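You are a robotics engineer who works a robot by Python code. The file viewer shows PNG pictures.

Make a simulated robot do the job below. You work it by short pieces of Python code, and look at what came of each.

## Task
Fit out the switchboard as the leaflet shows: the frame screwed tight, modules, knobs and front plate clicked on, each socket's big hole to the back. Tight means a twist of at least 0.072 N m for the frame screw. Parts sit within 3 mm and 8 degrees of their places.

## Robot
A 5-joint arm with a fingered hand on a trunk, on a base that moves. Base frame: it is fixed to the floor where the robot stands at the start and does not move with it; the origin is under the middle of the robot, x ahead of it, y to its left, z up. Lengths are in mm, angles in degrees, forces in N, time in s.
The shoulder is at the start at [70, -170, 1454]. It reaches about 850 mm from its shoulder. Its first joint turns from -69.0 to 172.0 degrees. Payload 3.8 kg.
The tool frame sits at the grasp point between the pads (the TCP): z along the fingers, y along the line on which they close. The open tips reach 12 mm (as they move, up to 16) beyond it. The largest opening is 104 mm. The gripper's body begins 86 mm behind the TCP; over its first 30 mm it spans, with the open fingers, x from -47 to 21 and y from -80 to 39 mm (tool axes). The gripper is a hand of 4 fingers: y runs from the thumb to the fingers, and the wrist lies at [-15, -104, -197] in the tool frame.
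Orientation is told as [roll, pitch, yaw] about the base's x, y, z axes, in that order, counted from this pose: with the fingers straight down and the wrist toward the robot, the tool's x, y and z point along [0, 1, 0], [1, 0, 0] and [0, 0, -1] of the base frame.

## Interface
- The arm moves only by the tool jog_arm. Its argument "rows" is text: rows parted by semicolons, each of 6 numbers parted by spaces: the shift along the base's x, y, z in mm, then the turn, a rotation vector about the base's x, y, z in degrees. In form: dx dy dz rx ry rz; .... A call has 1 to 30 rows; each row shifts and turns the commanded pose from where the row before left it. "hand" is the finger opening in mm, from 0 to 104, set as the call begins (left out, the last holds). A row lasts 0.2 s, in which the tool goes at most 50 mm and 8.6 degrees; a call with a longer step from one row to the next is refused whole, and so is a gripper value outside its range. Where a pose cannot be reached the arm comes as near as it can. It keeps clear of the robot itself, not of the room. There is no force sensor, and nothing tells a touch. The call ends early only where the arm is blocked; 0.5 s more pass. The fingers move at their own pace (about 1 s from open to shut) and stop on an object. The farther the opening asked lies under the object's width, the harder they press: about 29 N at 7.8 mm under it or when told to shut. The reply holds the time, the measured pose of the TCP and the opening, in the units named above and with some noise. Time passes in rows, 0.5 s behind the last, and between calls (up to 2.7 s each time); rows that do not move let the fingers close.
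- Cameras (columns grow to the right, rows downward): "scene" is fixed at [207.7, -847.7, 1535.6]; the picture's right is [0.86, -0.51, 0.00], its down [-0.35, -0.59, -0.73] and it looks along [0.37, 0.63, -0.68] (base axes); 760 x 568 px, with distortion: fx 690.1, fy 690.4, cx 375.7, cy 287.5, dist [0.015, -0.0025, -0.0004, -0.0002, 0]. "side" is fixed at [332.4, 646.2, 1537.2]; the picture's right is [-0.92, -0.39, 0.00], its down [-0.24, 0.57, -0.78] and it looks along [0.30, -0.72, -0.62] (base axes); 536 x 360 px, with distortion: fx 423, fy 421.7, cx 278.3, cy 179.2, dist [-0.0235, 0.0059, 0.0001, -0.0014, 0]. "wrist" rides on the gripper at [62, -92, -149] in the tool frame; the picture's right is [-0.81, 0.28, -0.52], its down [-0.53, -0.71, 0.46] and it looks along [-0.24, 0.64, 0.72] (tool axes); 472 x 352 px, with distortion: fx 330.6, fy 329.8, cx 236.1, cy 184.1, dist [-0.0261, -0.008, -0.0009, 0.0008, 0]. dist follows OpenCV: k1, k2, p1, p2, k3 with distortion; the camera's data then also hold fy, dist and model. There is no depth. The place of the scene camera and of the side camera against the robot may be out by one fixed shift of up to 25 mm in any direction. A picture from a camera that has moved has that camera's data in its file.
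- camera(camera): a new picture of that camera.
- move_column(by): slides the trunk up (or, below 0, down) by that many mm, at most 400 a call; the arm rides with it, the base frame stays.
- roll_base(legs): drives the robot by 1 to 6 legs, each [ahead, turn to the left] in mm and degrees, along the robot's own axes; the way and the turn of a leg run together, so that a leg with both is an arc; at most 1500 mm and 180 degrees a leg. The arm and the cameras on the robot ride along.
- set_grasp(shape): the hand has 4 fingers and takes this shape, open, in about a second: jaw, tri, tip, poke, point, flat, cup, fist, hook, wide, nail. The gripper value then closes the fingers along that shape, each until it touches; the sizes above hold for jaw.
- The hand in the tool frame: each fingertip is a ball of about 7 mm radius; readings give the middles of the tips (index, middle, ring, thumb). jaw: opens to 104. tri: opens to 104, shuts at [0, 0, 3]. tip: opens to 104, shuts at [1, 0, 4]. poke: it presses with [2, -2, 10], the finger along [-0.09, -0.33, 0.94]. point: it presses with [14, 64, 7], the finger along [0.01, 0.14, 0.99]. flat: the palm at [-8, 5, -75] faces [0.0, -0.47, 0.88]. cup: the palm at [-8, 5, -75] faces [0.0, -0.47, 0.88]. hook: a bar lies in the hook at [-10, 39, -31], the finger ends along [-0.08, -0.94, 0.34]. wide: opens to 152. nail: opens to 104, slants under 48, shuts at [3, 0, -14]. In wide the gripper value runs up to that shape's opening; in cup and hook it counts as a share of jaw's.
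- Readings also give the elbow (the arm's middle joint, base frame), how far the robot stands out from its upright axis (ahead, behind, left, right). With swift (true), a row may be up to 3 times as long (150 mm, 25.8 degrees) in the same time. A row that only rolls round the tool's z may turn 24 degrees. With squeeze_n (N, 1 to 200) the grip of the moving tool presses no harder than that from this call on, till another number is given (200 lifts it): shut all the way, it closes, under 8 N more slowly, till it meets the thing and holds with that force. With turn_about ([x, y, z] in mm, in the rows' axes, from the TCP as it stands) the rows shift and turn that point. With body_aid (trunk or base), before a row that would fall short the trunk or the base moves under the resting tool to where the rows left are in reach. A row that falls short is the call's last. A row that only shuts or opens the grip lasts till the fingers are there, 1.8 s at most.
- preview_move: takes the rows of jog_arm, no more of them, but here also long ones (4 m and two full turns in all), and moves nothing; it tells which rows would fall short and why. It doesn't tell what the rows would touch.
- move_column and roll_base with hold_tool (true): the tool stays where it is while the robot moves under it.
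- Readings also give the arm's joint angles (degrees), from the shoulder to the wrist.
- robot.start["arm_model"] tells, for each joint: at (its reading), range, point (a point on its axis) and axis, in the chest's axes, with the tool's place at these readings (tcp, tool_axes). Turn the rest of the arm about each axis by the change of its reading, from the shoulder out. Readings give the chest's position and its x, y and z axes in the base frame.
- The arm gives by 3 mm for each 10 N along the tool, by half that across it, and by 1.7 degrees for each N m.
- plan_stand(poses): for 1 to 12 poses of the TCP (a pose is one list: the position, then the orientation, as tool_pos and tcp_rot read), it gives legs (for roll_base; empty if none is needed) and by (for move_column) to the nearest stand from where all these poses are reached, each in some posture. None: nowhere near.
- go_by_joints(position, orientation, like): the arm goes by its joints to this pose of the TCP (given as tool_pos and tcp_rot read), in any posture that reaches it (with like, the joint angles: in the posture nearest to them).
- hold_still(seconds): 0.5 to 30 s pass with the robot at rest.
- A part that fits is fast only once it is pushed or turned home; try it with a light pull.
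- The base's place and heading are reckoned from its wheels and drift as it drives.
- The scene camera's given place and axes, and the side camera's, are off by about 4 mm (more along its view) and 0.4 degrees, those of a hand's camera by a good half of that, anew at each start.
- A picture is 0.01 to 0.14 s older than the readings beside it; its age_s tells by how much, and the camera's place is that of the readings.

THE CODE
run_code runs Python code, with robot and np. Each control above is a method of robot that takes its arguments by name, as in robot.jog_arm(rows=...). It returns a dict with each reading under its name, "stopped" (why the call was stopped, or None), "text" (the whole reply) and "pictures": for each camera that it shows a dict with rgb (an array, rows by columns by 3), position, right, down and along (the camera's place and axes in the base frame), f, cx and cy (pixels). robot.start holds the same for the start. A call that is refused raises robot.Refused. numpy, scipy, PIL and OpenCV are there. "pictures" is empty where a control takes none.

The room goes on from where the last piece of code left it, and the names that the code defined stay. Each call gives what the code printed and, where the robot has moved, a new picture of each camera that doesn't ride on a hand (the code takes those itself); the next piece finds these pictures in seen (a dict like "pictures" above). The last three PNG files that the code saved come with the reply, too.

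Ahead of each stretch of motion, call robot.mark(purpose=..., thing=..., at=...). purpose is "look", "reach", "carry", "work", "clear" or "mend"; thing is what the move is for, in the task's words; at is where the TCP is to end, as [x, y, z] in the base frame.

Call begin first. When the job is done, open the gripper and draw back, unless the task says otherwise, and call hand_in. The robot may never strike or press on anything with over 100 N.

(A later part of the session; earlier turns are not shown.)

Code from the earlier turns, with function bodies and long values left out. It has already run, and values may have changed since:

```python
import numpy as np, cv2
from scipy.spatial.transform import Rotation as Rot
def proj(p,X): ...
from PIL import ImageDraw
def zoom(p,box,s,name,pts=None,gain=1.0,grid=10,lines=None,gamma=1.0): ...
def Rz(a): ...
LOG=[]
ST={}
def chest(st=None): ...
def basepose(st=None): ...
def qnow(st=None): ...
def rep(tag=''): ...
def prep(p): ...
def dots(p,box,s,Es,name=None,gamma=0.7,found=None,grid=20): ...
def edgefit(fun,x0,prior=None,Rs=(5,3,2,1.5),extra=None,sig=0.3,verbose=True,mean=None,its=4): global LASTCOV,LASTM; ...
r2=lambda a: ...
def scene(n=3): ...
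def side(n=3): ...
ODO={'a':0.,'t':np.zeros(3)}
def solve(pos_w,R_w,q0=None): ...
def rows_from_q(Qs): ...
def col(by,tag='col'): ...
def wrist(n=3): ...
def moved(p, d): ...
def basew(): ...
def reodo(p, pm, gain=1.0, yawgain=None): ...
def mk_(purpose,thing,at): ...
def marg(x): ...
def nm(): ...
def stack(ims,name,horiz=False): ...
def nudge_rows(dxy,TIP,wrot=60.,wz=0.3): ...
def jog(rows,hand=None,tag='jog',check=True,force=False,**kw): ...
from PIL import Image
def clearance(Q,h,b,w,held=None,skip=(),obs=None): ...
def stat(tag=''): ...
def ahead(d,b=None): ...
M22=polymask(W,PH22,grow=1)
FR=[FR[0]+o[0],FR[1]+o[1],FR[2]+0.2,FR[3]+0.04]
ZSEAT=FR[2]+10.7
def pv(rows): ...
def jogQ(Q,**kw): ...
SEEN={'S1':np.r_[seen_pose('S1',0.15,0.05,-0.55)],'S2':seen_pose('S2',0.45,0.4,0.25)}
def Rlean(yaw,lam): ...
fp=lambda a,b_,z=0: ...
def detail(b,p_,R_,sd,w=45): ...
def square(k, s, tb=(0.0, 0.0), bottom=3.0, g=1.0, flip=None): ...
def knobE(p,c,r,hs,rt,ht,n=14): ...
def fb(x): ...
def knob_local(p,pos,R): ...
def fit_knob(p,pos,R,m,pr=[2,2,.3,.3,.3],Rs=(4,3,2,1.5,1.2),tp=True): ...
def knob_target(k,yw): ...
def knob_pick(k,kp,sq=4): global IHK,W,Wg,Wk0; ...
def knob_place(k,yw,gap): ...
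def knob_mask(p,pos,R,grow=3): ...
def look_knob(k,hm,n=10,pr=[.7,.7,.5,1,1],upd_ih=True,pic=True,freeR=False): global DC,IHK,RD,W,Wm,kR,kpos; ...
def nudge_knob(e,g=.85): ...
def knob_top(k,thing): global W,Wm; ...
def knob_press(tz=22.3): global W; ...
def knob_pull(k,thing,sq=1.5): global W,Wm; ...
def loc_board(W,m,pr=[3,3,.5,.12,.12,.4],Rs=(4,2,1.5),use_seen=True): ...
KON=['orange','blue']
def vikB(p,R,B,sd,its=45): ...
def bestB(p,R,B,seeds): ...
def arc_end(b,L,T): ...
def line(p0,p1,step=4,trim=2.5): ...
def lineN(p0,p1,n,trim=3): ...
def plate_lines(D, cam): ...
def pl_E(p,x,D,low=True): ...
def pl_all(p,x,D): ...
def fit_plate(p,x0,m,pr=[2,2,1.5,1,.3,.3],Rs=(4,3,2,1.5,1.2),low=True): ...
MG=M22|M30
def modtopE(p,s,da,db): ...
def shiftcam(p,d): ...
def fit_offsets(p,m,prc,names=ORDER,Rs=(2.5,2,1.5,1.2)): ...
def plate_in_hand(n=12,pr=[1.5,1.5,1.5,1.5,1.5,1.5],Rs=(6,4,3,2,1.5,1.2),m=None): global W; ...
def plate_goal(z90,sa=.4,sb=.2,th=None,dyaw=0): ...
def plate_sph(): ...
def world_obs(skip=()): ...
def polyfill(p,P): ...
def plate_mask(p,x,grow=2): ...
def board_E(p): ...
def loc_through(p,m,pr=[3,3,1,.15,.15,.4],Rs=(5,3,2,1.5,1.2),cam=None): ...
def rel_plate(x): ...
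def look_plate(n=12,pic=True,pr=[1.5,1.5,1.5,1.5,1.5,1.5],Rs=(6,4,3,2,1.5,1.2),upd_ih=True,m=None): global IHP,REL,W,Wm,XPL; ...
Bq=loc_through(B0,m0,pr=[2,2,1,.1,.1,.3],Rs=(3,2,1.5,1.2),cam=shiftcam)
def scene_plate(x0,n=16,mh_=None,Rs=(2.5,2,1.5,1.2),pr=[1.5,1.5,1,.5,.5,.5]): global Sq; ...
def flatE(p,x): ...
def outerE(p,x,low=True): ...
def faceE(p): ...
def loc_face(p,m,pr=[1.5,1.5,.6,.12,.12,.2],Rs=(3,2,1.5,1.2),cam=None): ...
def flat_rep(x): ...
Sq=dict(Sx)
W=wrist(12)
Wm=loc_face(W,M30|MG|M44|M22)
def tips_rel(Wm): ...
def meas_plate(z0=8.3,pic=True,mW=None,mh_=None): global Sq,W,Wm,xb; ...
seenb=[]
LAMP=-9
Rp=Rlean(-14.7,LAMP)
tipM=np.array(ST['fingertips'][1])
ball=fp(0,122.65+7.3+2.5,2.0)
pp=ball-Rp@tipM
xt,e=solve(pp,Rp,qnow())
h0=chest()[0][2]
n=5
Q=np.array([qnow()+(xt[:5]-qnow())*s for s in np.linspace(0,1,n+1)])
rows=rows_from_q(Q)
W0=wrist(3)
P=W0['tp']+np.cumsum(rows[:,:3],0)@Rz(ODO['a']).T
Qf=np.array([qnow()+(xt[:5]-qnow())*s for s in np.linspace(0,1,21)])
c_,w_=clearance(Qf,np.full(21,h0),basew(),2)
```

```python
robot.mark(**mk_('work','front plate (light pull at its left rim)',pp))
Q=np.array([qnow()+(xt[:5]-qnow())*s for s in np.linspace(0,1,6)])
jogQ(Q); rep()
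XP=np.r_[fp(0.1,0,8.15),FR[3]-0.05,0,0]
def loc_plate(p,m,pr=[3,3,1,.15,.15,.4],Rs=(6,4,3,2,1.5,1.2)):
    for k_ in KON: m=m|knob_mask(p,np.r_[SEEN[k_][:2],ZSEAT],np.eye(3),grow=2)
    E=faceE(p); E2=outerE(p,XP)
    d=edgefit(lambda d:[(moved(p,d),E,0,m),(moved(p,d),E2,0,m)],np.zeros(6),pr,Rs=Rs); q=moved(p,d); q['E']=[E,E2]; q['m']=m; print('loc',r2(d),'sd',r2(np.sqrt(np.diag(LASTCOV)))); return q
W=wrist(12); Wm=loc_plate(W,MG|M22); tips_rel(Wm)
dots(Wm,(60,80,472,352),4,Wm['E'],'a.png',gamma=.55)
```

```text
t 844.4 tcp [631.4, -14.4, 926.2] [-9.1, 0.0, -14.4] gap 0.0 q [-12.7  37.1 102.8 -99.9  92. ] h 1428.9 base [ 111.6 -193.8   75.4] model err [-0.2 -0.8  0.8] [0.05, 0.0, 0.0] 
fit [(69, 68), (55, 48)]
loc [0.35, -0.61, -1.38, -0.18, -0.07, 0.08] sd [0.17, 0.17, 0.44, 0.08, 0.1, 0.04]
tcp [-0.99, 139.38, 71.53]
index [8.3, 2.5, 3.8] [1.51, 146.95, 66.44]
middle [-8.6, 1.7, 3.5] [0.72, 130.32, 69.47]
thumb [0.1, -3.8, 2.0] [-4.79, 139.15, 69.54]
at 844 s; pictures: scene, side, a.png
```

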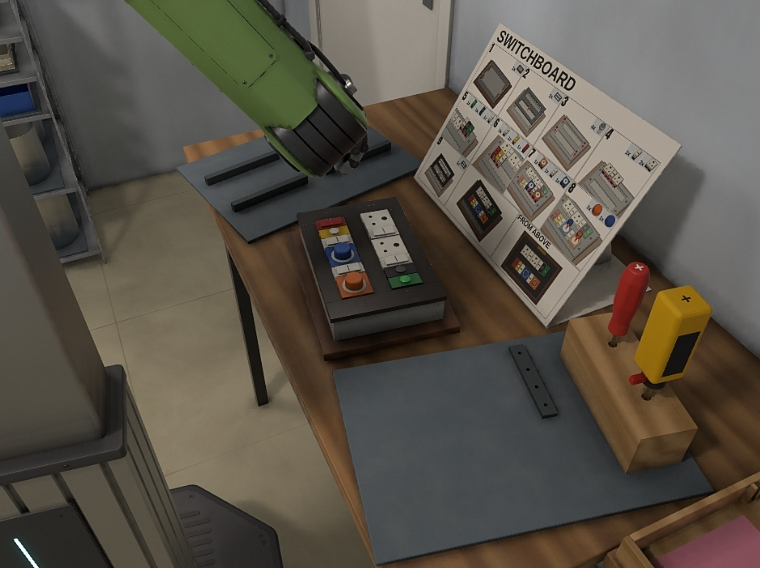

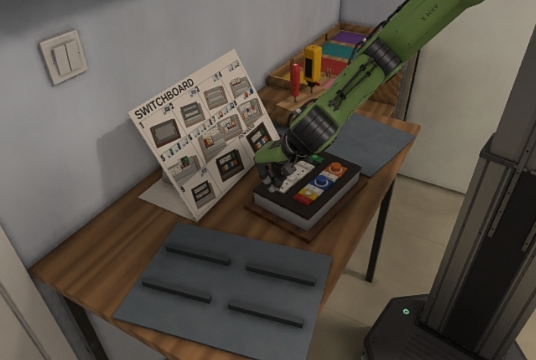

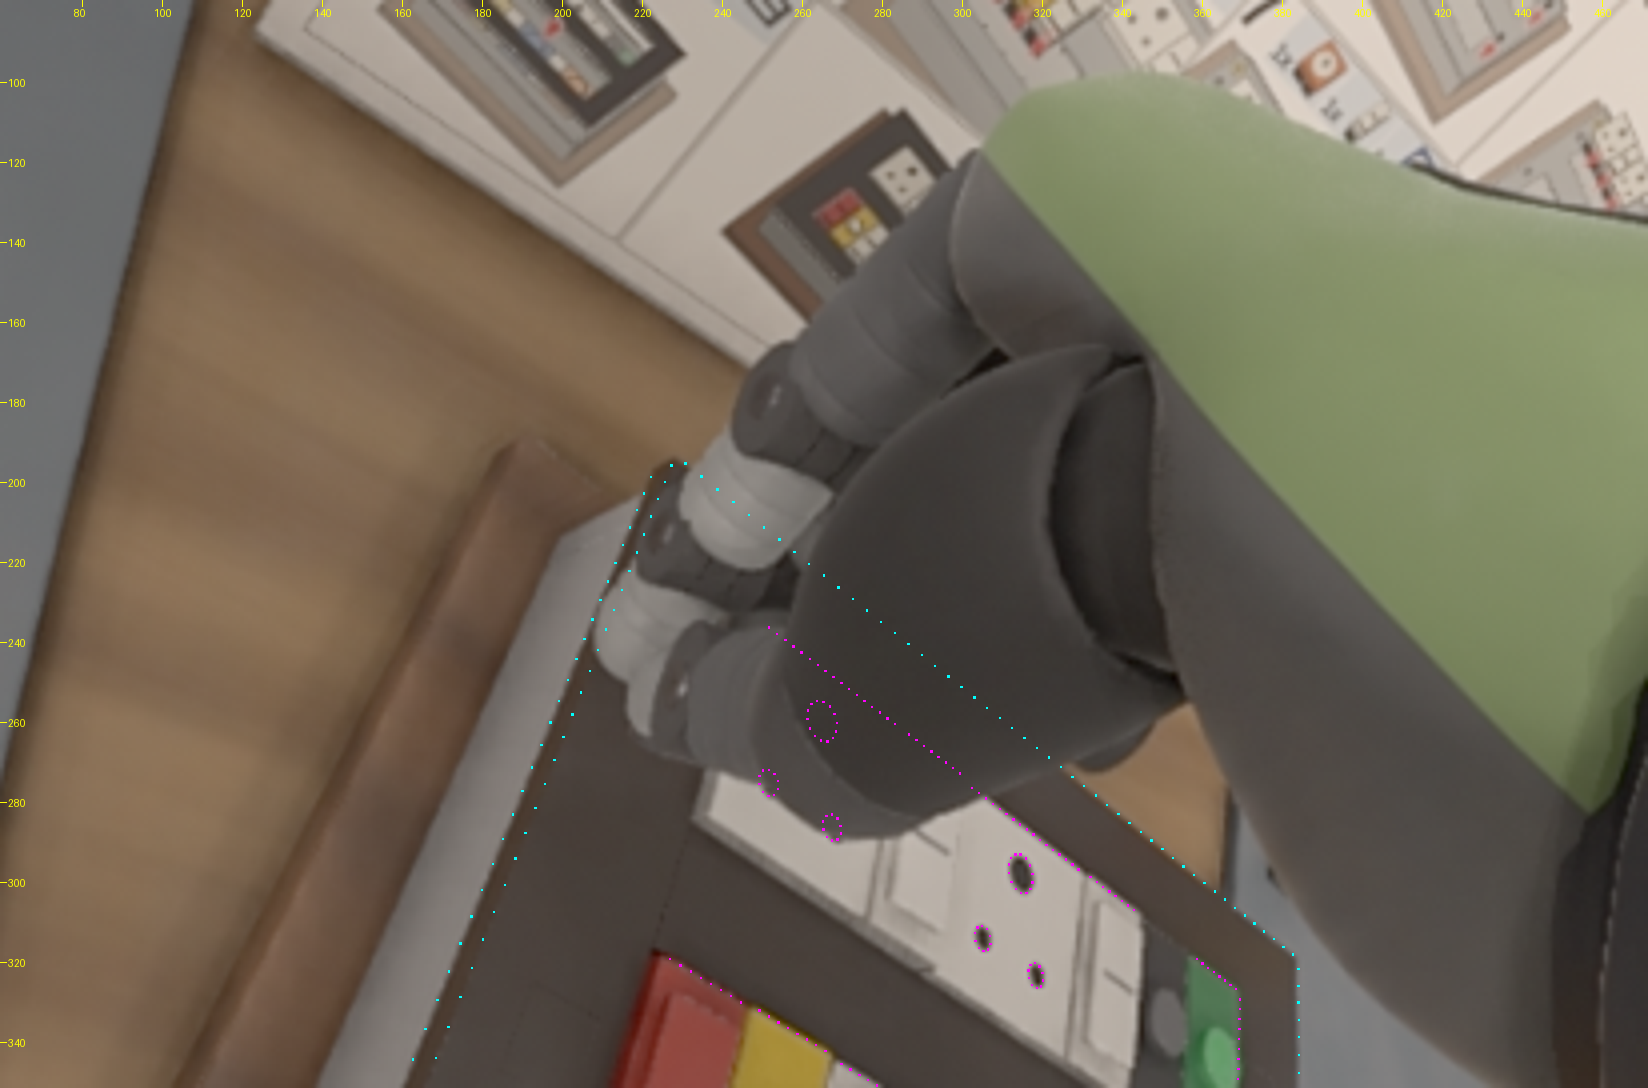

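```python
m_none=np.zeros((568,760),bool)
def scene_flat(m=None,n=24):
    global Sq
    Sx=scene(n); prep(Sx); Sq=dict(Sx)
    for k in ('position','right','down','along'): Sq[k]=Bq[k]
    m=m_none if m is None else m
    xs=edgefit(lambda x:[(Sq,outerE(Sq,x),0,m)],np.r_[fp(0.15,0,8.2),FR[3],0,0],[.3,.3,2,.2,.7,.7],Rs=(2.5,2,1.5,1.2)); flat_rep(xs); return xs
xref=scene_flat(); S_ref=Sq; D_ref=side(16)
dxy=(Rz(FR[3])@[0,1.2,0])[:2]
rows,dq,dv=nudge_rows(dxy,tipM); jog(rows)
col(-50); rep()
W=wrist(12); Wm=loc_plate(W,MG|M22); tips_rel(Wm)
dots(Wm,(60,80,472,352),4,Wm['E'],'a.png',gamma=.55)
zoom(S_ref,(280,185,470,365),7,'b.png',gamma=.6,grid=20)
```

```text
fit [(251, 211)]
plate a,b,top [0.16, -0.24, 8.15] yaw -0.13 corner tops {'BL': 8.01, 'BR': 7.89, 'FL': 8.4, 'FRt': 8.29}
 t 846.1 tcp [634.1, -12.1, 876.4] [-9.0, 0.0, -14.4] gap 0.0 q [-12.5  37.1 102.4 -99.6  91.9] h 1381.8 base [ 112.8 -193.7   75.4] model err [-0.2  0.7 -1.2] [0.11, -0.0, -0.02] 
fit [(54, 53), (9, 9)]
loc [-0.54, -0.54, -0.46, 0.05, -0.01, 0.13] sd [0.2, 0.39, 0.52, 0.12, 0.13, 0.07]
tcp [-0.36, 141.39, 22.65]
index [8.3, 2.5, 3.8] [2.12, 149.0, 17.59]
middle [-8.6, 1.7, 3.5] [1.36, 132.35, 20.53]
thumb [0.1, -3.8, 2.0] [-4.16, 141.17, 20.66]
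at 846 s; pictures: scene, side, a.png, b.png
```

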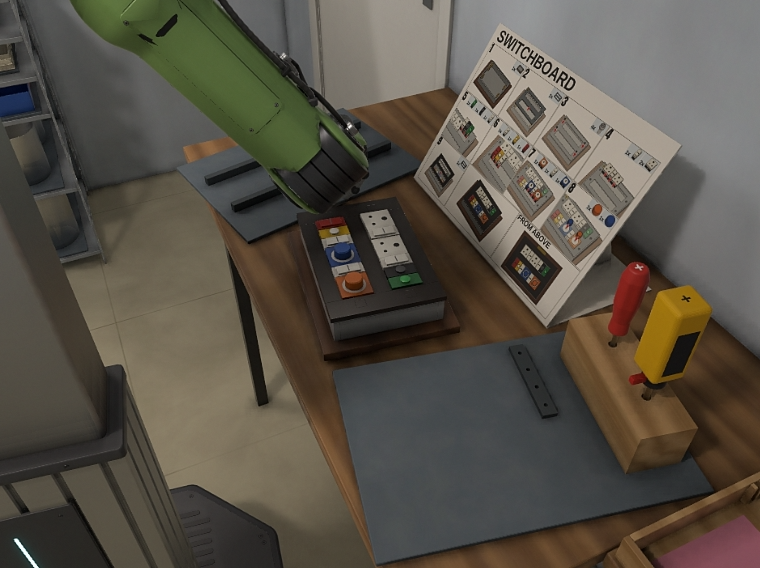

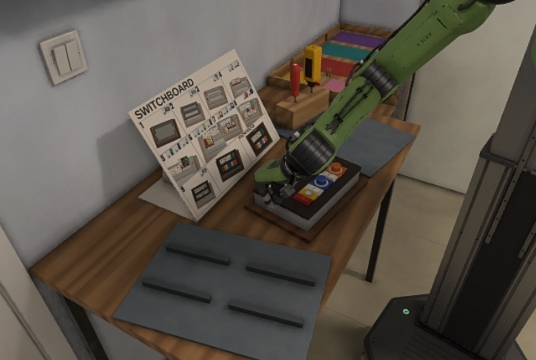

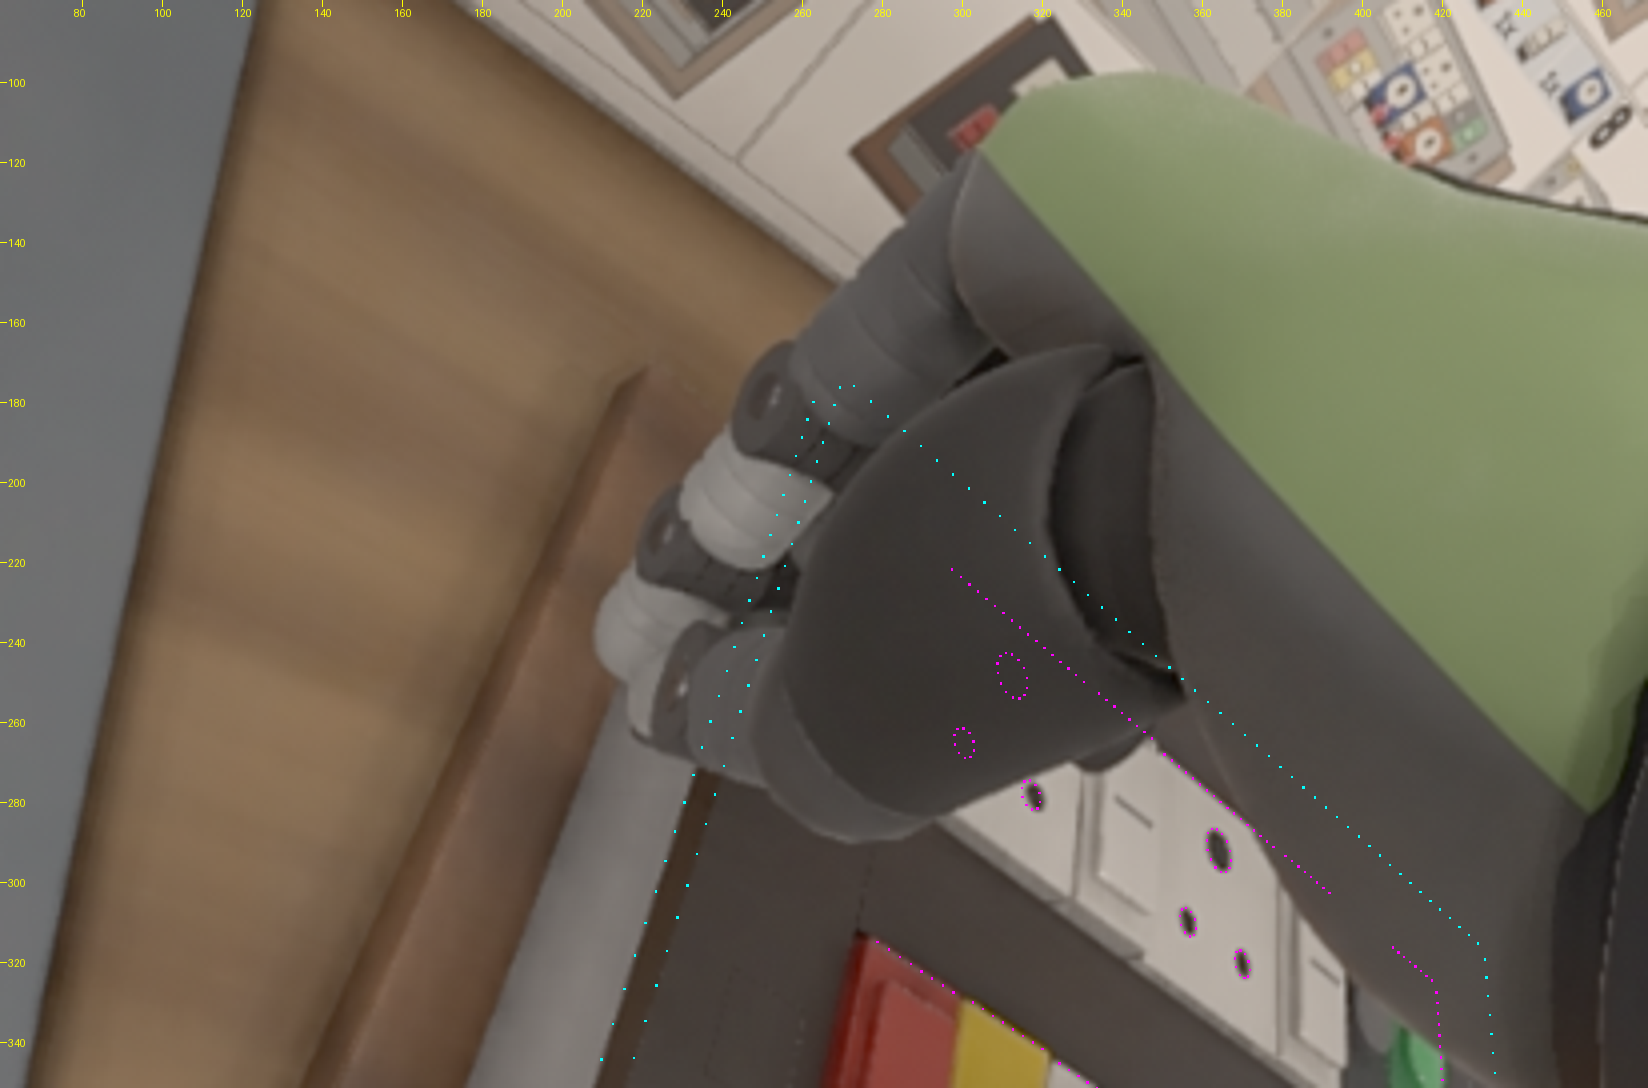

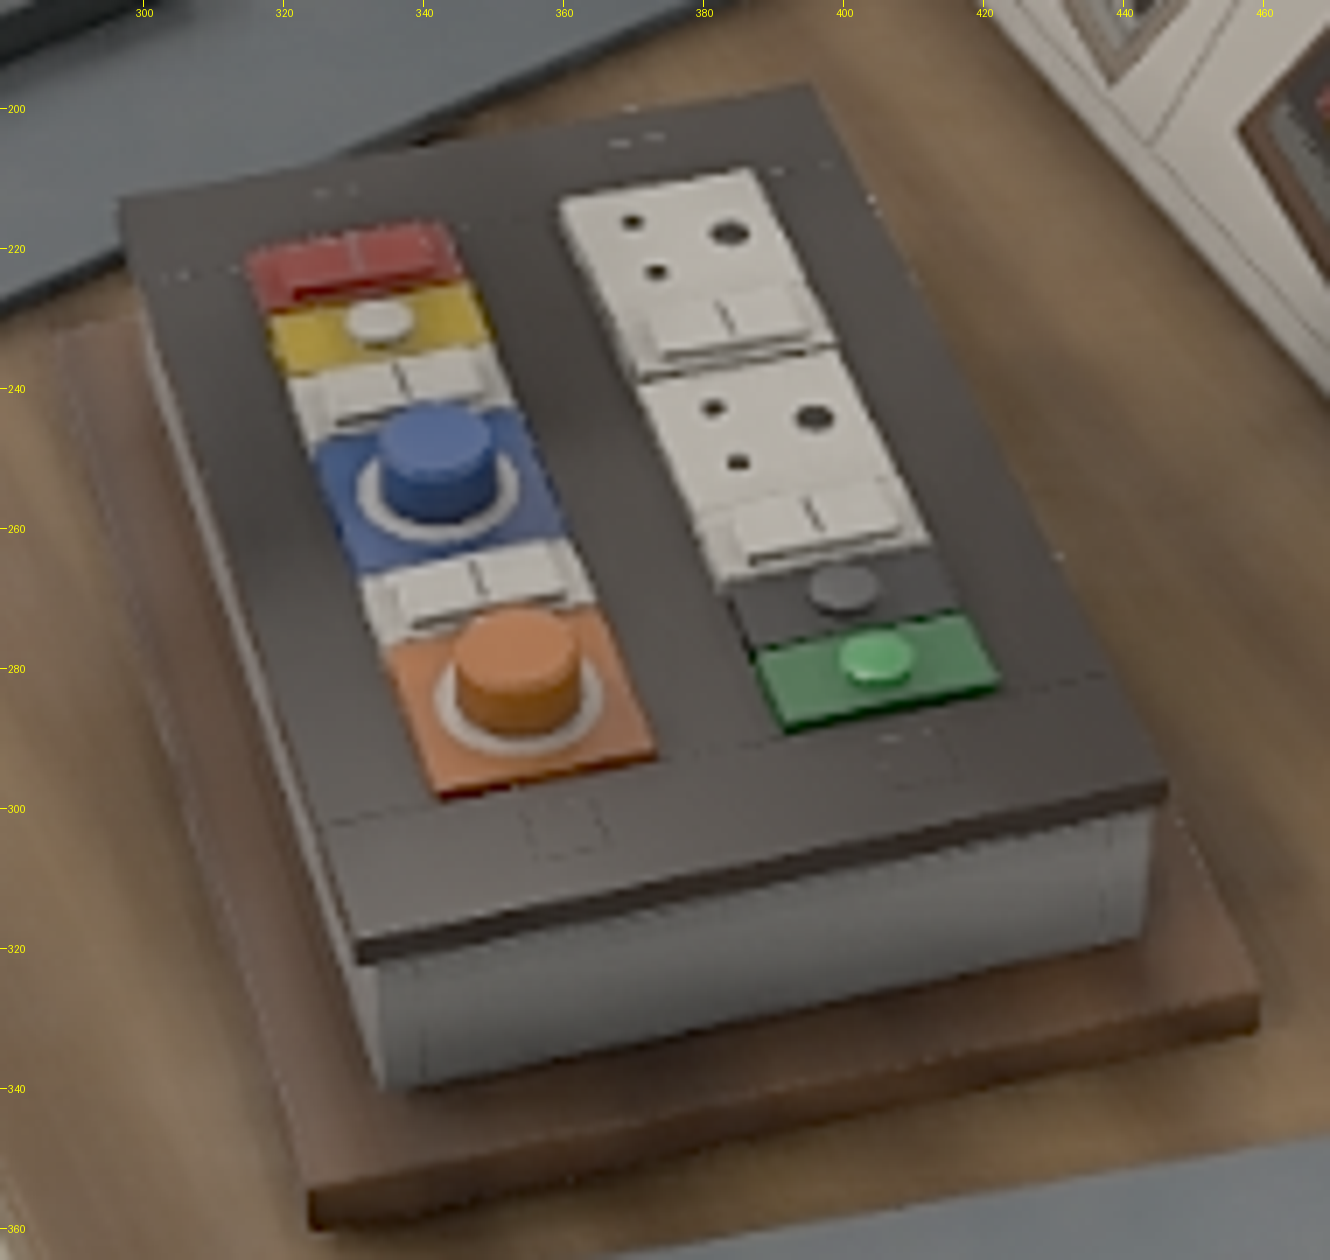

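```python
col(-18); W=wrist(12); Wm=loc_plate(W,MG|M22,Rs=(4,3,2,1.5,1.2)); tips_rel(Wm); W_free=Wm
bm=(Rz(FR[3]).T@(Wm['tp']+Wm['tR']@tipM-FR[:3]))[1]
need=bm-(122.65+7.0)+0.7; print('need',need)
rows,dq,dv=nudge_rows((Rz(FR[3])@[0,-need,0])[:2],tipM); print(r2(rows),r2(dv))
jog(list(rows)+[np.zeros(6)]); rep()
W=wrist(12); Wm=loc_plate(W,MG|M22,Rs=(4,3,2,1.5,1.2)); tips_rel(Wm); W_touch=Wm
stack([zoom(p,(170,170,330,352),5.5,None,gamma=.55,grid=20) for p in (W_free,W_touch)],'a.png',True)
Dx=side(16); zoom(Dx,(235,150,335,230),12,'b.png',gamma=.6,grid=20)
```

```text
fit [(32, 32), (7, 7)]
loc [0.64, -1.59, 0.0, -0.04, 0.02, 0.1] sd [0.23, 0.5, 0.53, 0.12, 0.15, 0.09]
tcp [-0.81, 141.06, 4.02]
index [8.3, 2.5, 3.8] [1.64, 148.66, -1.07]
middle [-8.6, 1.7, 3.5] [0.89, 132.02, 1.91]
thumb [0.1, -3.8, 2.0] [-4.62, 140.84, 2.06]
need 3.0692046101501775
[[-0.75, -2.96, -0.74, -0.32, 0.02, -0.06]] [-0.78, -2.97, -0.7]
 t 847.7 tcp [632.0, -15.8, 857.2] [-9.1, 0.3, -14.4] gap 0.0 q [-13.   37.  102.1 -98.9  92.2] h 1365.3 base [ 112.5 -192.6   75.4] model err [-1.3 -1.3  0.1] [0.06, 0.19, 0.0] 
fit [(30, 30), (7, 7)]
loc [1.04, -0.73, -0.43, -0.02, 0.02, 0.1] sd [0.25, 0.51, 0.53, 0.12, 0.15, 0.1]
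tcp [-0.16, 138.02, 2.79]
index [8.3, 2.5, 3.8] [2.31, 145.61, -2.3]
middle [-8.6, 1.7, 3.5] [1.54, 128.97, 0.69]
thumb [0.1, -3.8, 2.0] [-3.97, 137.79, 0.82]
at 848 s; pictures: scene, side, a.png, b.png
```

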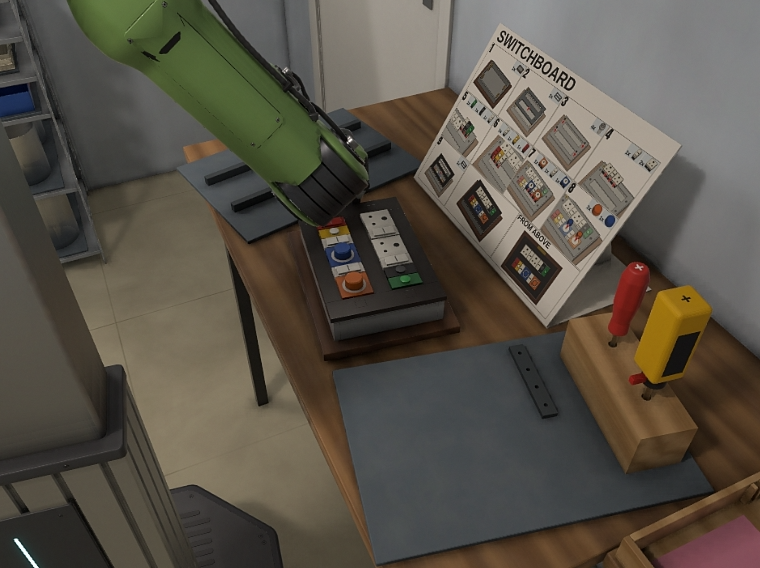

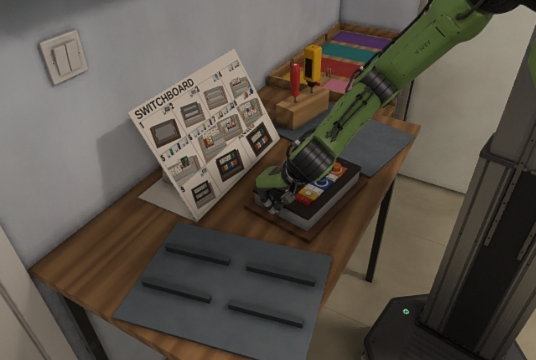

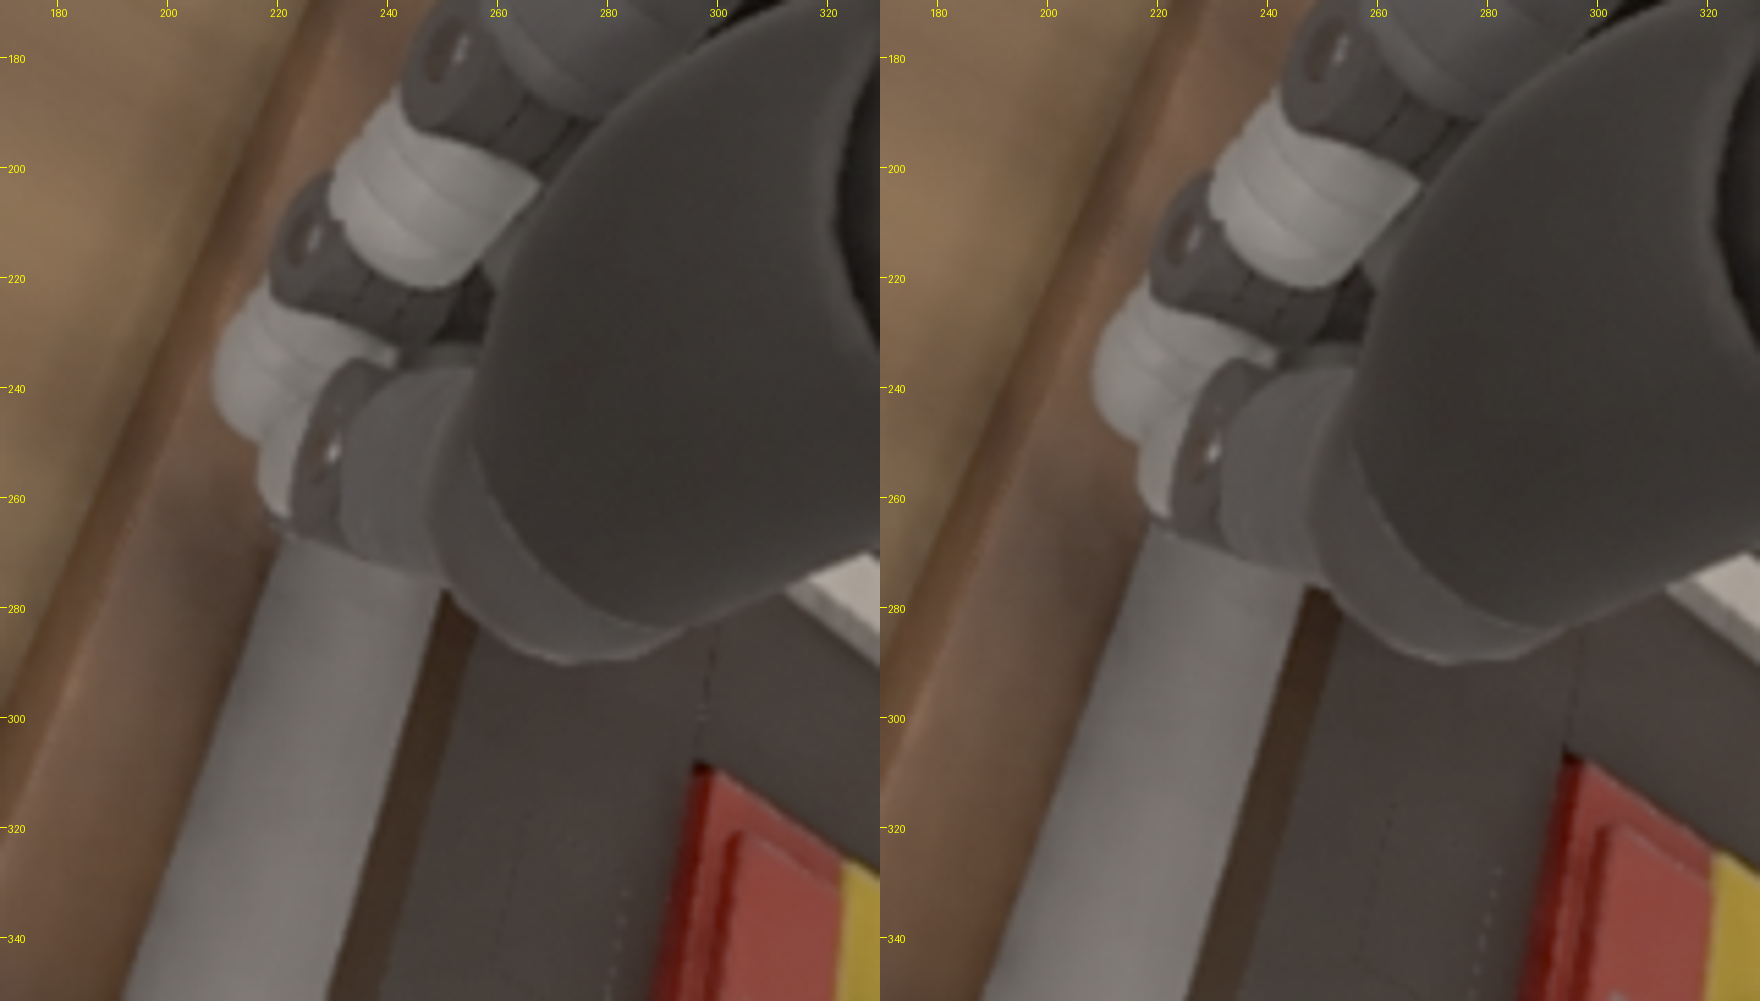

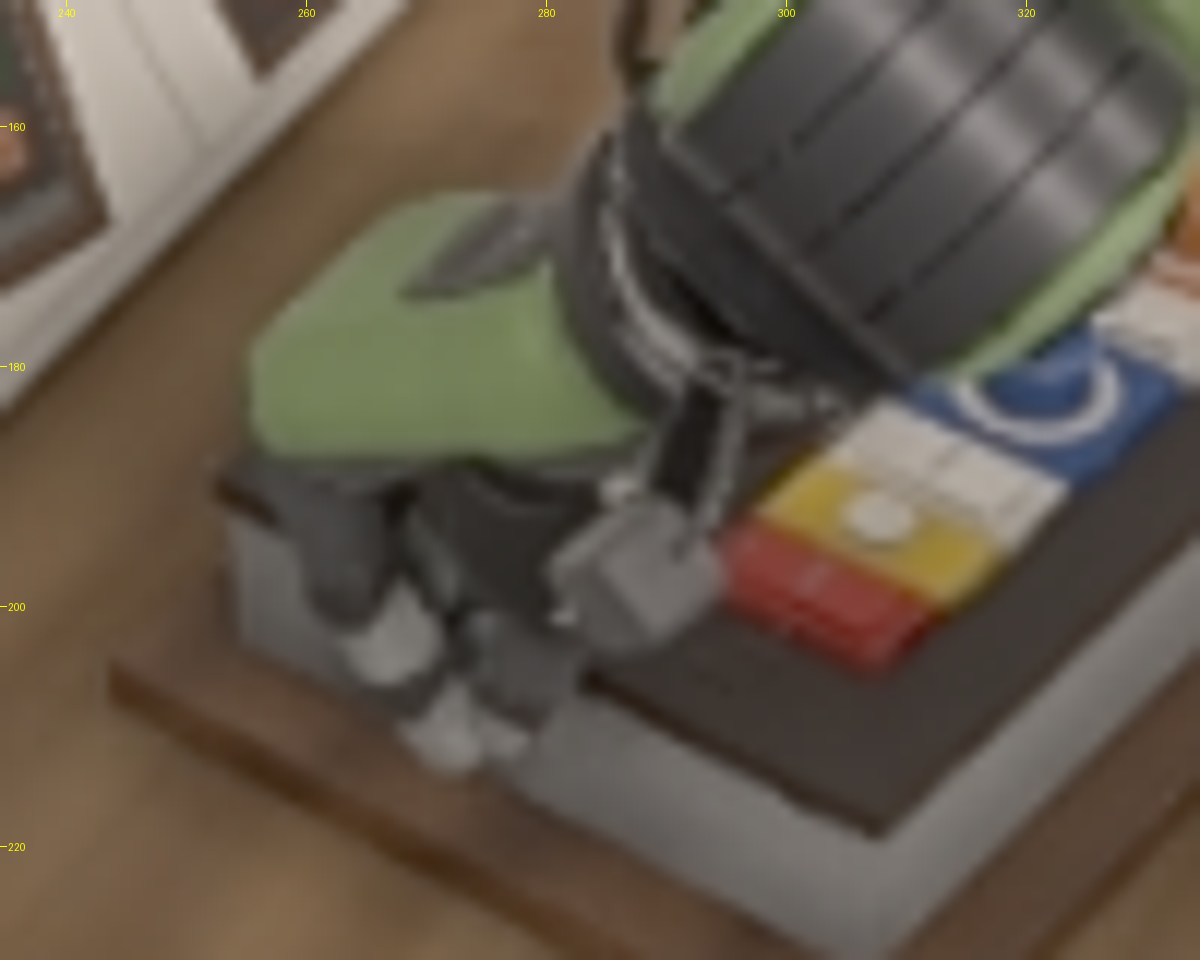

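```python
im_=Image.new('L',(760,568),0); ImageDraw.Draw(im_).polygon([(260,150),(380,150),(378,200),(366,212),(350,222),(336,232),(312,234),(285,215)],fill=1); mh2=np.array(im_)>0
def gray(p): 
    g=np.asarray(p['rgb'],np.float32).mean(2); return g
def shift_in(p0,p1,poly):
    im=Image.new('L',(p0['rgb'].shape[1],p0['rgb'].shape[0]),0); ImageDraw.Draw(im).polygon(poly,fill=1); m=np.array(im)>0
    a=cv2.GaussianBlur(gray(p0),(0,0),.8); b=cv2.GaussianBlur(gray(p1),(0,0),.8)
    gy,gx=np.gradient(a); d=np.zeros(2)
    for it in range(8):
        bw=cv2.warpAffine(b,np.array([[1,0,d[0]],[0,1,d[1]]],np.float32),(a.shape[1],a.shape[0]),flags=cv2.INTER_CUBIC|cv2.WARP_INVERSE_MAP)
        A=np.c_[gx[m],gy[m],a[m],np.ones(m.sum())]; s=np.linalg.lstsq(A,bw[m],rcond=None)[0]; d-=s[:2]/s[2]
    return d
REG={'S2 holes':[(366,212),(388,211),(391,226),(370,228)],'plate far corner':[(380,192),(400,190),(404,204),(382,203)],'plate near corner':[(324,312),(345,312),(345,326),(327,326)],'orange':[(338,268),(368,268),(370,294),(342,296)],'wood corner':[(318,345),(340,345),(340,364),(320,364)],'leaflet':[(470,190),(520,190),(520,240),(470,240)]}
def cmp_scene(n=24):
    global Sq
    Sx=scene(n); prep(Sx); Sq=dict(Sx)
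    for k in ('position','right','down','along'): Sq[k]=Bq[k]
    print({k:r2(shift_in(S_ref,Sq,v)) for k,v in REG.items()})
cmp_scene(); S_touch=Sq
for nm_,d in (('up 1mm',[0,0,1]),('b -1mm',Rz(FR[3])@[0,-1,0])): print(nm_,r2(proj(Sq,np.array([fp(80,120,8)+d]))[0]-proj(Sq,np.array([fp(80,120,8)]))[0]))
zoom(Sq,(280,170,470,365),6,'b.png',gamma=.6,grid=20,lines=[v+[v[0]] for v in REG.values()])
```

```text
{'S2 holes': [0.01, 0.04], 'plate far corner': [-0.09, -0.04], 'plate near corner': [-0.02, 0.01], 'orange': [0.03, 0.04], 'wood corner': [-0.13, 0.04], 'leaflet': [-0.14, -0.0]}
up 1mm [0.01, -0.5]
b -1mm [0.18, 0.35]
at 848 s; pictures: b.png
```

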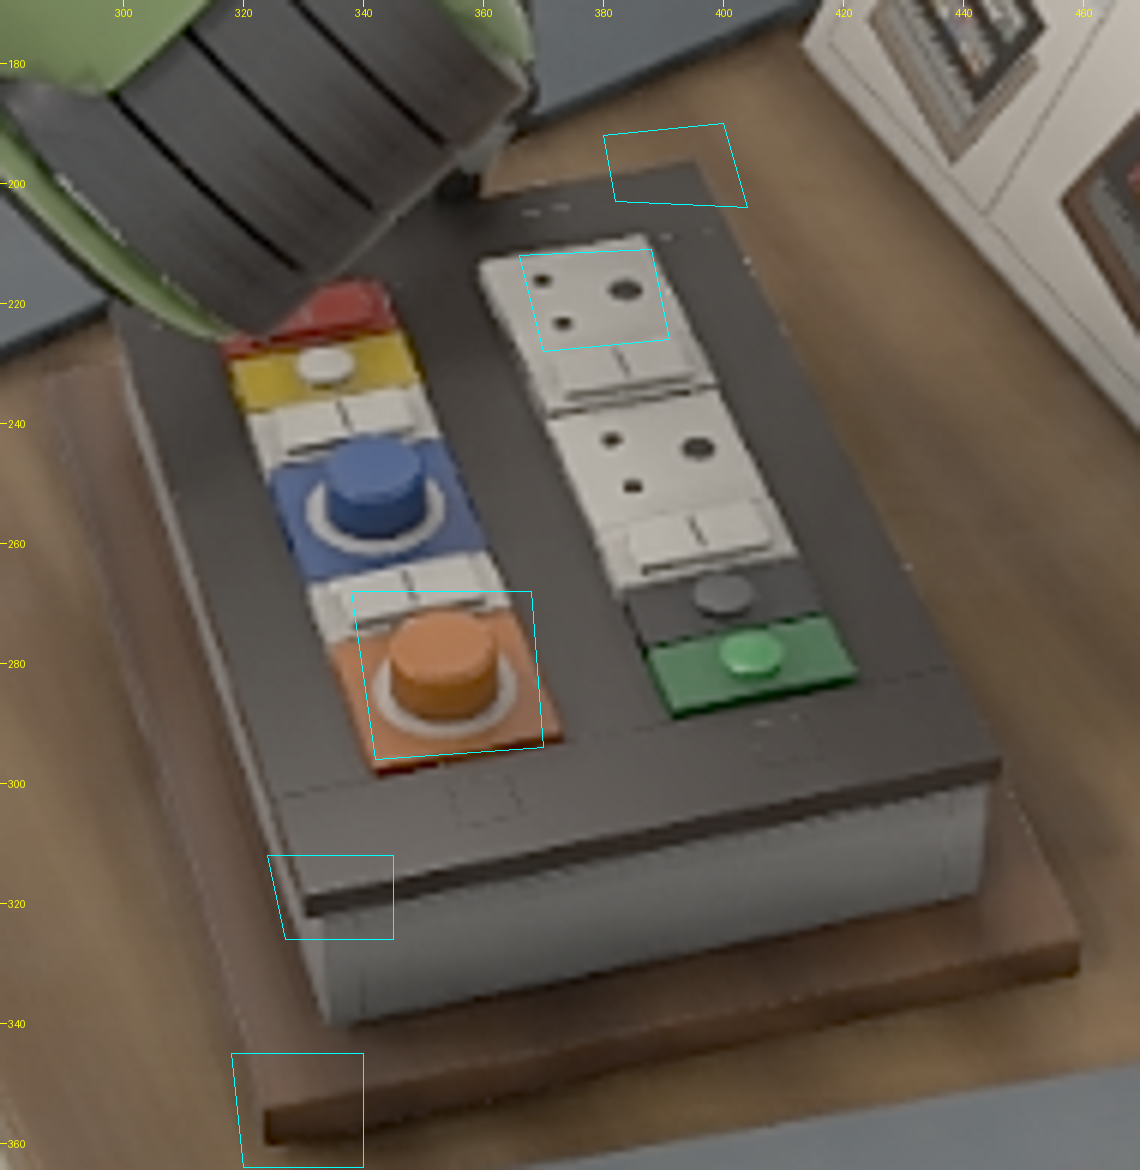

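```python
rows,dq,dv=nudge_rows((Rz(FR[3])@[0,-1.1,0])[:2],tipM)
jog(list(rows)+[np.zeros(6)]); stat('in')
W=wrist(12); Wm=loc_plate(W,MG|M22,Rs=(4,3,2,1.5,1.2)); tips_rel(Wm); W_touch=Wm; cmp_scene(); S_touch=Sq
col(3); stat('pull')
W=wrist(12); Wm=loc_plate(W,MG|M22,Rs=(4,3,2,1.5,1.2)); tips_rel(Wm); W_pull=Wm; cmp_scene(); S_pull=Sq
stack([zoom(p,(170,170,330,352),5.5,None,gamma=.55,grid=20) for p in (W_touch,W_pull)],'a.png',True)
stack([zoom(p,(340,180,420,235),11,None,gamma=.6,grid=20) for p in (S_touch,S_pull)],'b.png',True)
```

```text
in t 848.7 z 856.0 rot [-9.1, 0.1, -14.4] gap 0.0 tips [8.3, 2.5, 3.8] [-8.6, 1.7, 3.5] [0.1, -3.8, 2.0] trunk 125.0
fit [(33, 33), (5, 5)]
loc [-0.08, -0.38, -0.09, -0.05, 0.02, 0.06] sd [0.23, 0.5, 0.52, 0.12, 0.15, 0.09]
tcp [-0.03, 137.06, 2.52]
index [8.3, 2.5, 3.8] [2.45, 144.65, -2.56]
middle [-8.6, 1.7, 3.5] [1.67, 128.02, 0.43]
thumb [0.1, -3.8, 2.0] [-3.84, 136.84, 0.54]
{'S2 holes': [0.03, 0.01], 'plate far corner': [-0.11, -0.08], 'plate near corner': [-0.02, 0.01], 'orange': [-0.01, 0.02], 'wood corner': [-0.16, 0.01], 'leaflet': [-0.14, 0.0]}
pull t 849.3 z 858.2 rot [-9.1, -0.1, -14.5] gap 0.0 tips [8.3, 2.5, 3.8] [-8.5, 2.5, 2.5] [0.1, -3.8, 2.0] trunk 122.0
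fit [(36, 36), (7, 7)]
loc [0.21, 0.22, -0.43, -0.02, 0.01, 0.15] sd [0.23, 0.48, 0.52, 0.12, 0.15, 0.09]
tcp [0.08, 136.89, 4.84]
index [8.3, 2.5, 3.8] [2.58, 144.48, -0.23]
middle [-8.5, 2.5, 2.5] [2.59, 128.1, 3.72]
thumb [0.1, -3.8, 2.0] [-3.71, 136.67, 2.84]
{'S2 holes': [0.02, 0.04], 'plate far corner': [-0.07, -0.07], 'plate near corner': [-0.02, 0.01], 'orange': [-0.01, 0.04], 'wood corner': [-0.13, 0.03], 'leaflet': [-0.14, 0.0]}
at 849 s; pictures: scene, side, a.png, b.png
```

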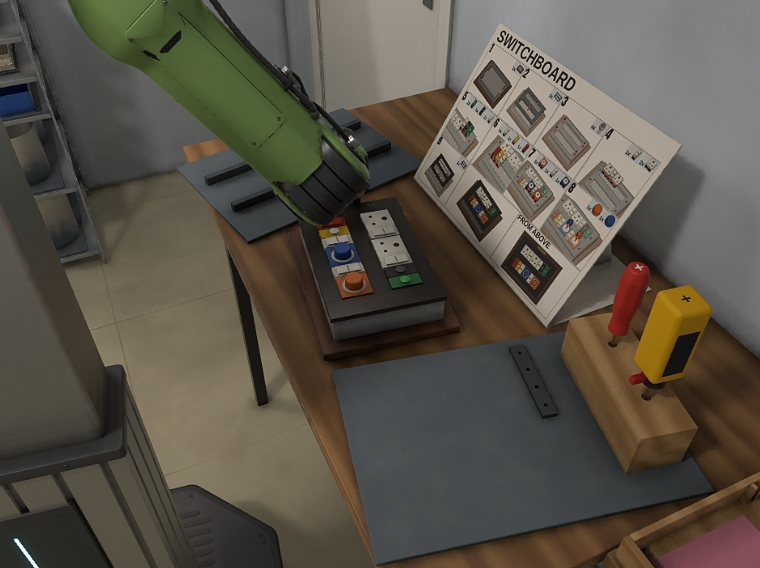

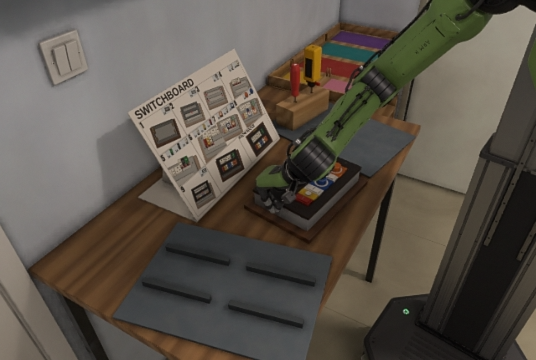

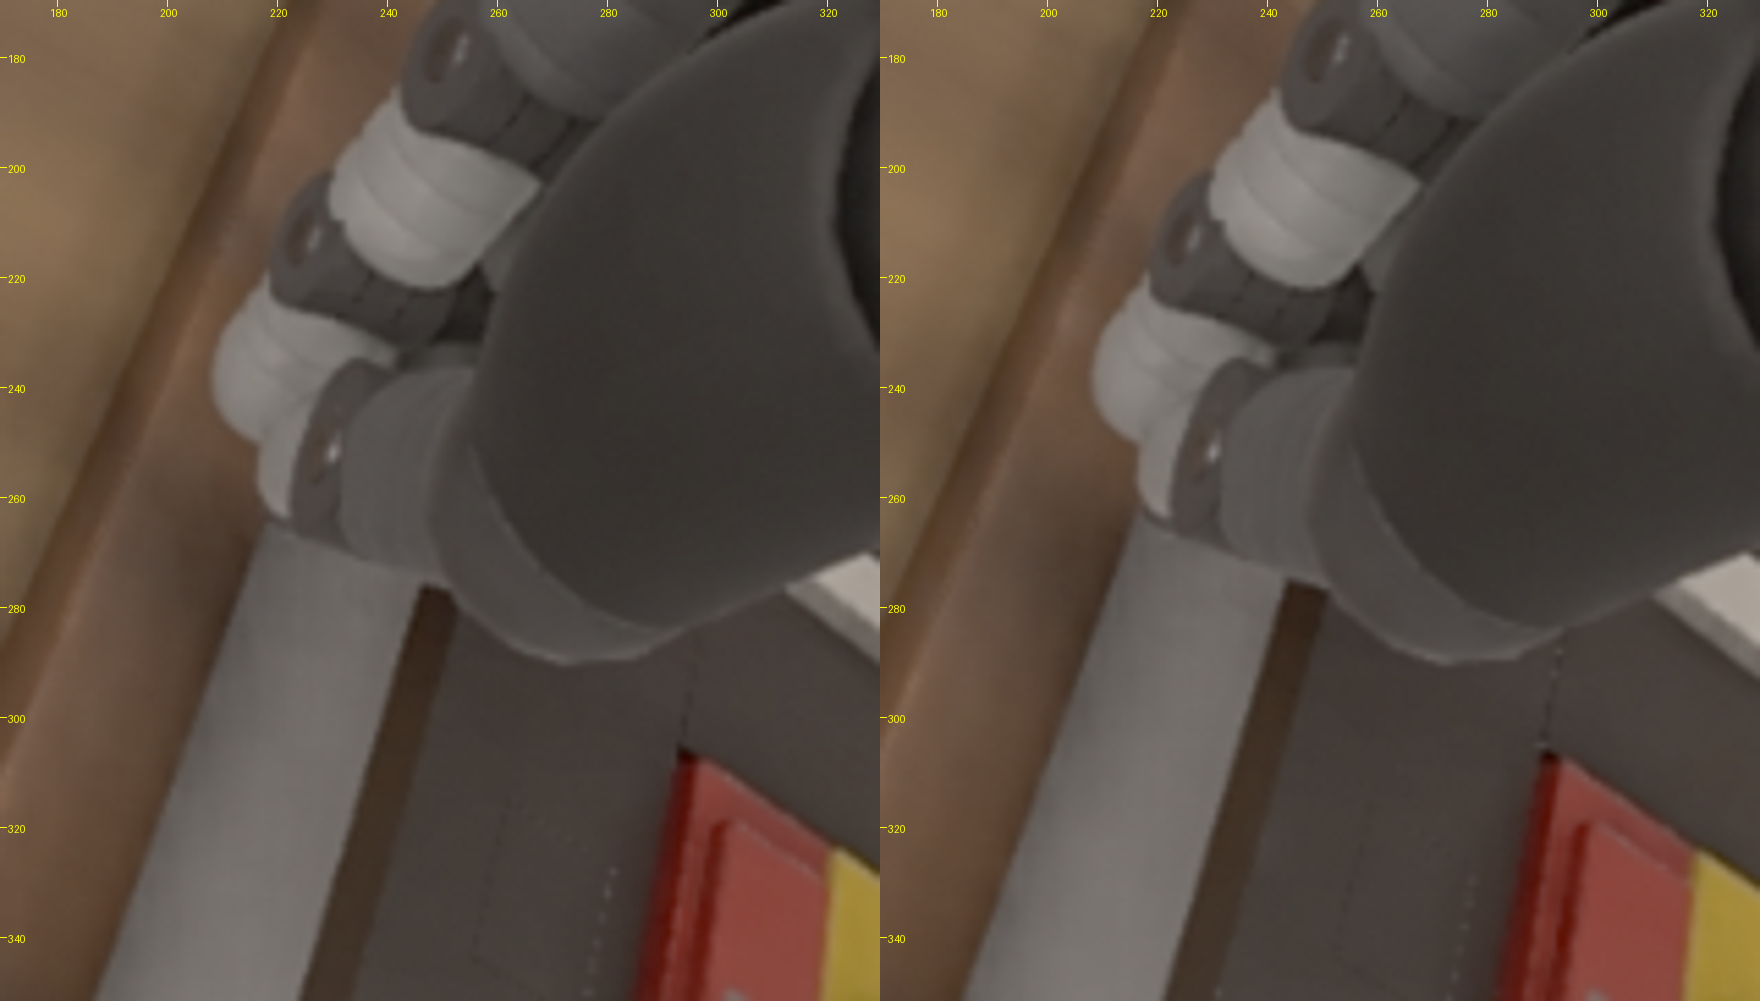

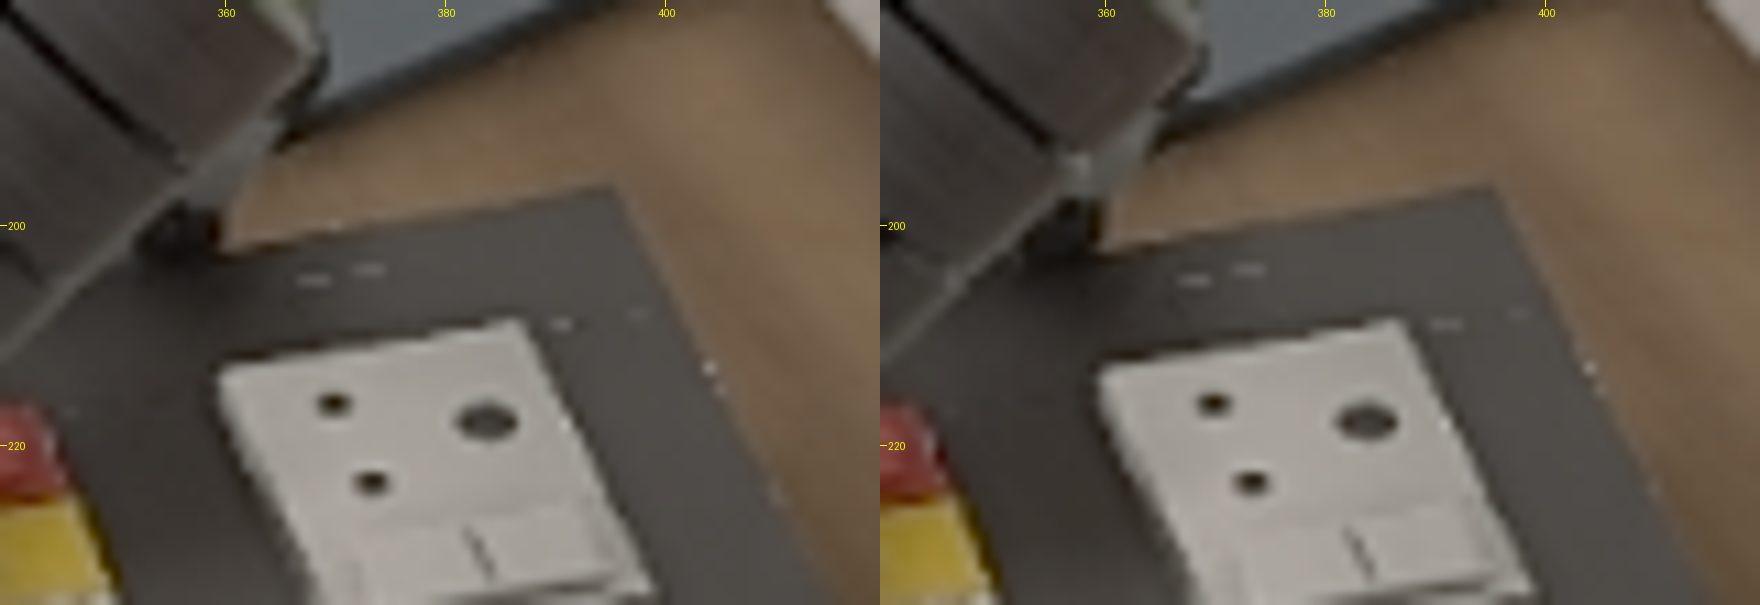

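```python
RG={'index tip':[(212,232),(222,222),(240,230),(236,234),(224,244),(214,244)],'thumb joint':[(224,250),(232,238),(246,240),(240,268),(226,264)],'index knuckle':[(244,186),(250,170),(262,172),(266,192),(254,194)],'middle bit':[(240,226),(252,214),(260,214),(257,235),(244,235)],'palm':[(330,165),(360,170),(360,230),(330,230)]}
for nm_,p in (('touch',W_touch),('pull',W_pull)):
    print(nm_,{k:r2(shift_in(W_free,p,v)) for k,v in RG.items()})
stack([zoom(p,(225,200,275,250),13,None,gamma=.45,grid=10) for p in (W_free,W_touch,W_pull)],'a.png',True)
for t_,s_ in LOG[-5:]: print(t_,s_['clock'],s_['tool_pos'],s_['tcp_rot'],s_['joint angles'],s_['chest position'])
```

```text
touch {'index tip': [0.04, 0.02], 'thumb joint': [-0.02, 0.03], 'index knuckle': [-0.03, 0.02], 'middle bit': [0.02, 0.0], 'palm': [0.05, 0.06]}
pull {'index tip': [0.02, -0.04], 'thumb joint': [-0.01, -0.05], 'index knuckle': [0.02, -0.08], 'middle bit': [0.01, 0.01], 'palm': [0.03, 0.04]}
col 846.1 [634.1, -12.1, 876.4] [-9.0, 0.0, -14.4] [-12.5, 37.1, 0.0, 102.4, 0.0, -99.6, 91.9] [112.8, -193.7, 1381.8]
col 847.0 [633.4, -11.9, 857.8] [-9.1, 0.4, -14.4] [-12.4, 36.8, 0.0, 101.9, 0.0, -99.1, 91.8] [112.1, -192.7, 1365.3]
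jog 847.7 [632.0, -15.8, 857.2] [-9.1, 0.3, -14.4] [-13.0, 37.0, 0.0, 102.1, 0.0, -98.9, 92.2] [112.5, -192.6, 1365.3]
jog 848.7 [632.5, -17.2, 856.0] [-9.1, 0.1, -14.4] [-13.3, 37.0, 0.0, 102.3, 0.0, -98.9, 92.4] [112.6, -192.2, 1365.3]
col 849.3 [632.6, -18.7, 858.2] [-9.1, -0.1, -14.5] [-13.4, 37.2, 0.0, 102.8, 0.0, -99.3, 92.5] [113.6, -193.3, 1365.6]
at 849 s; pictures: a.png
```

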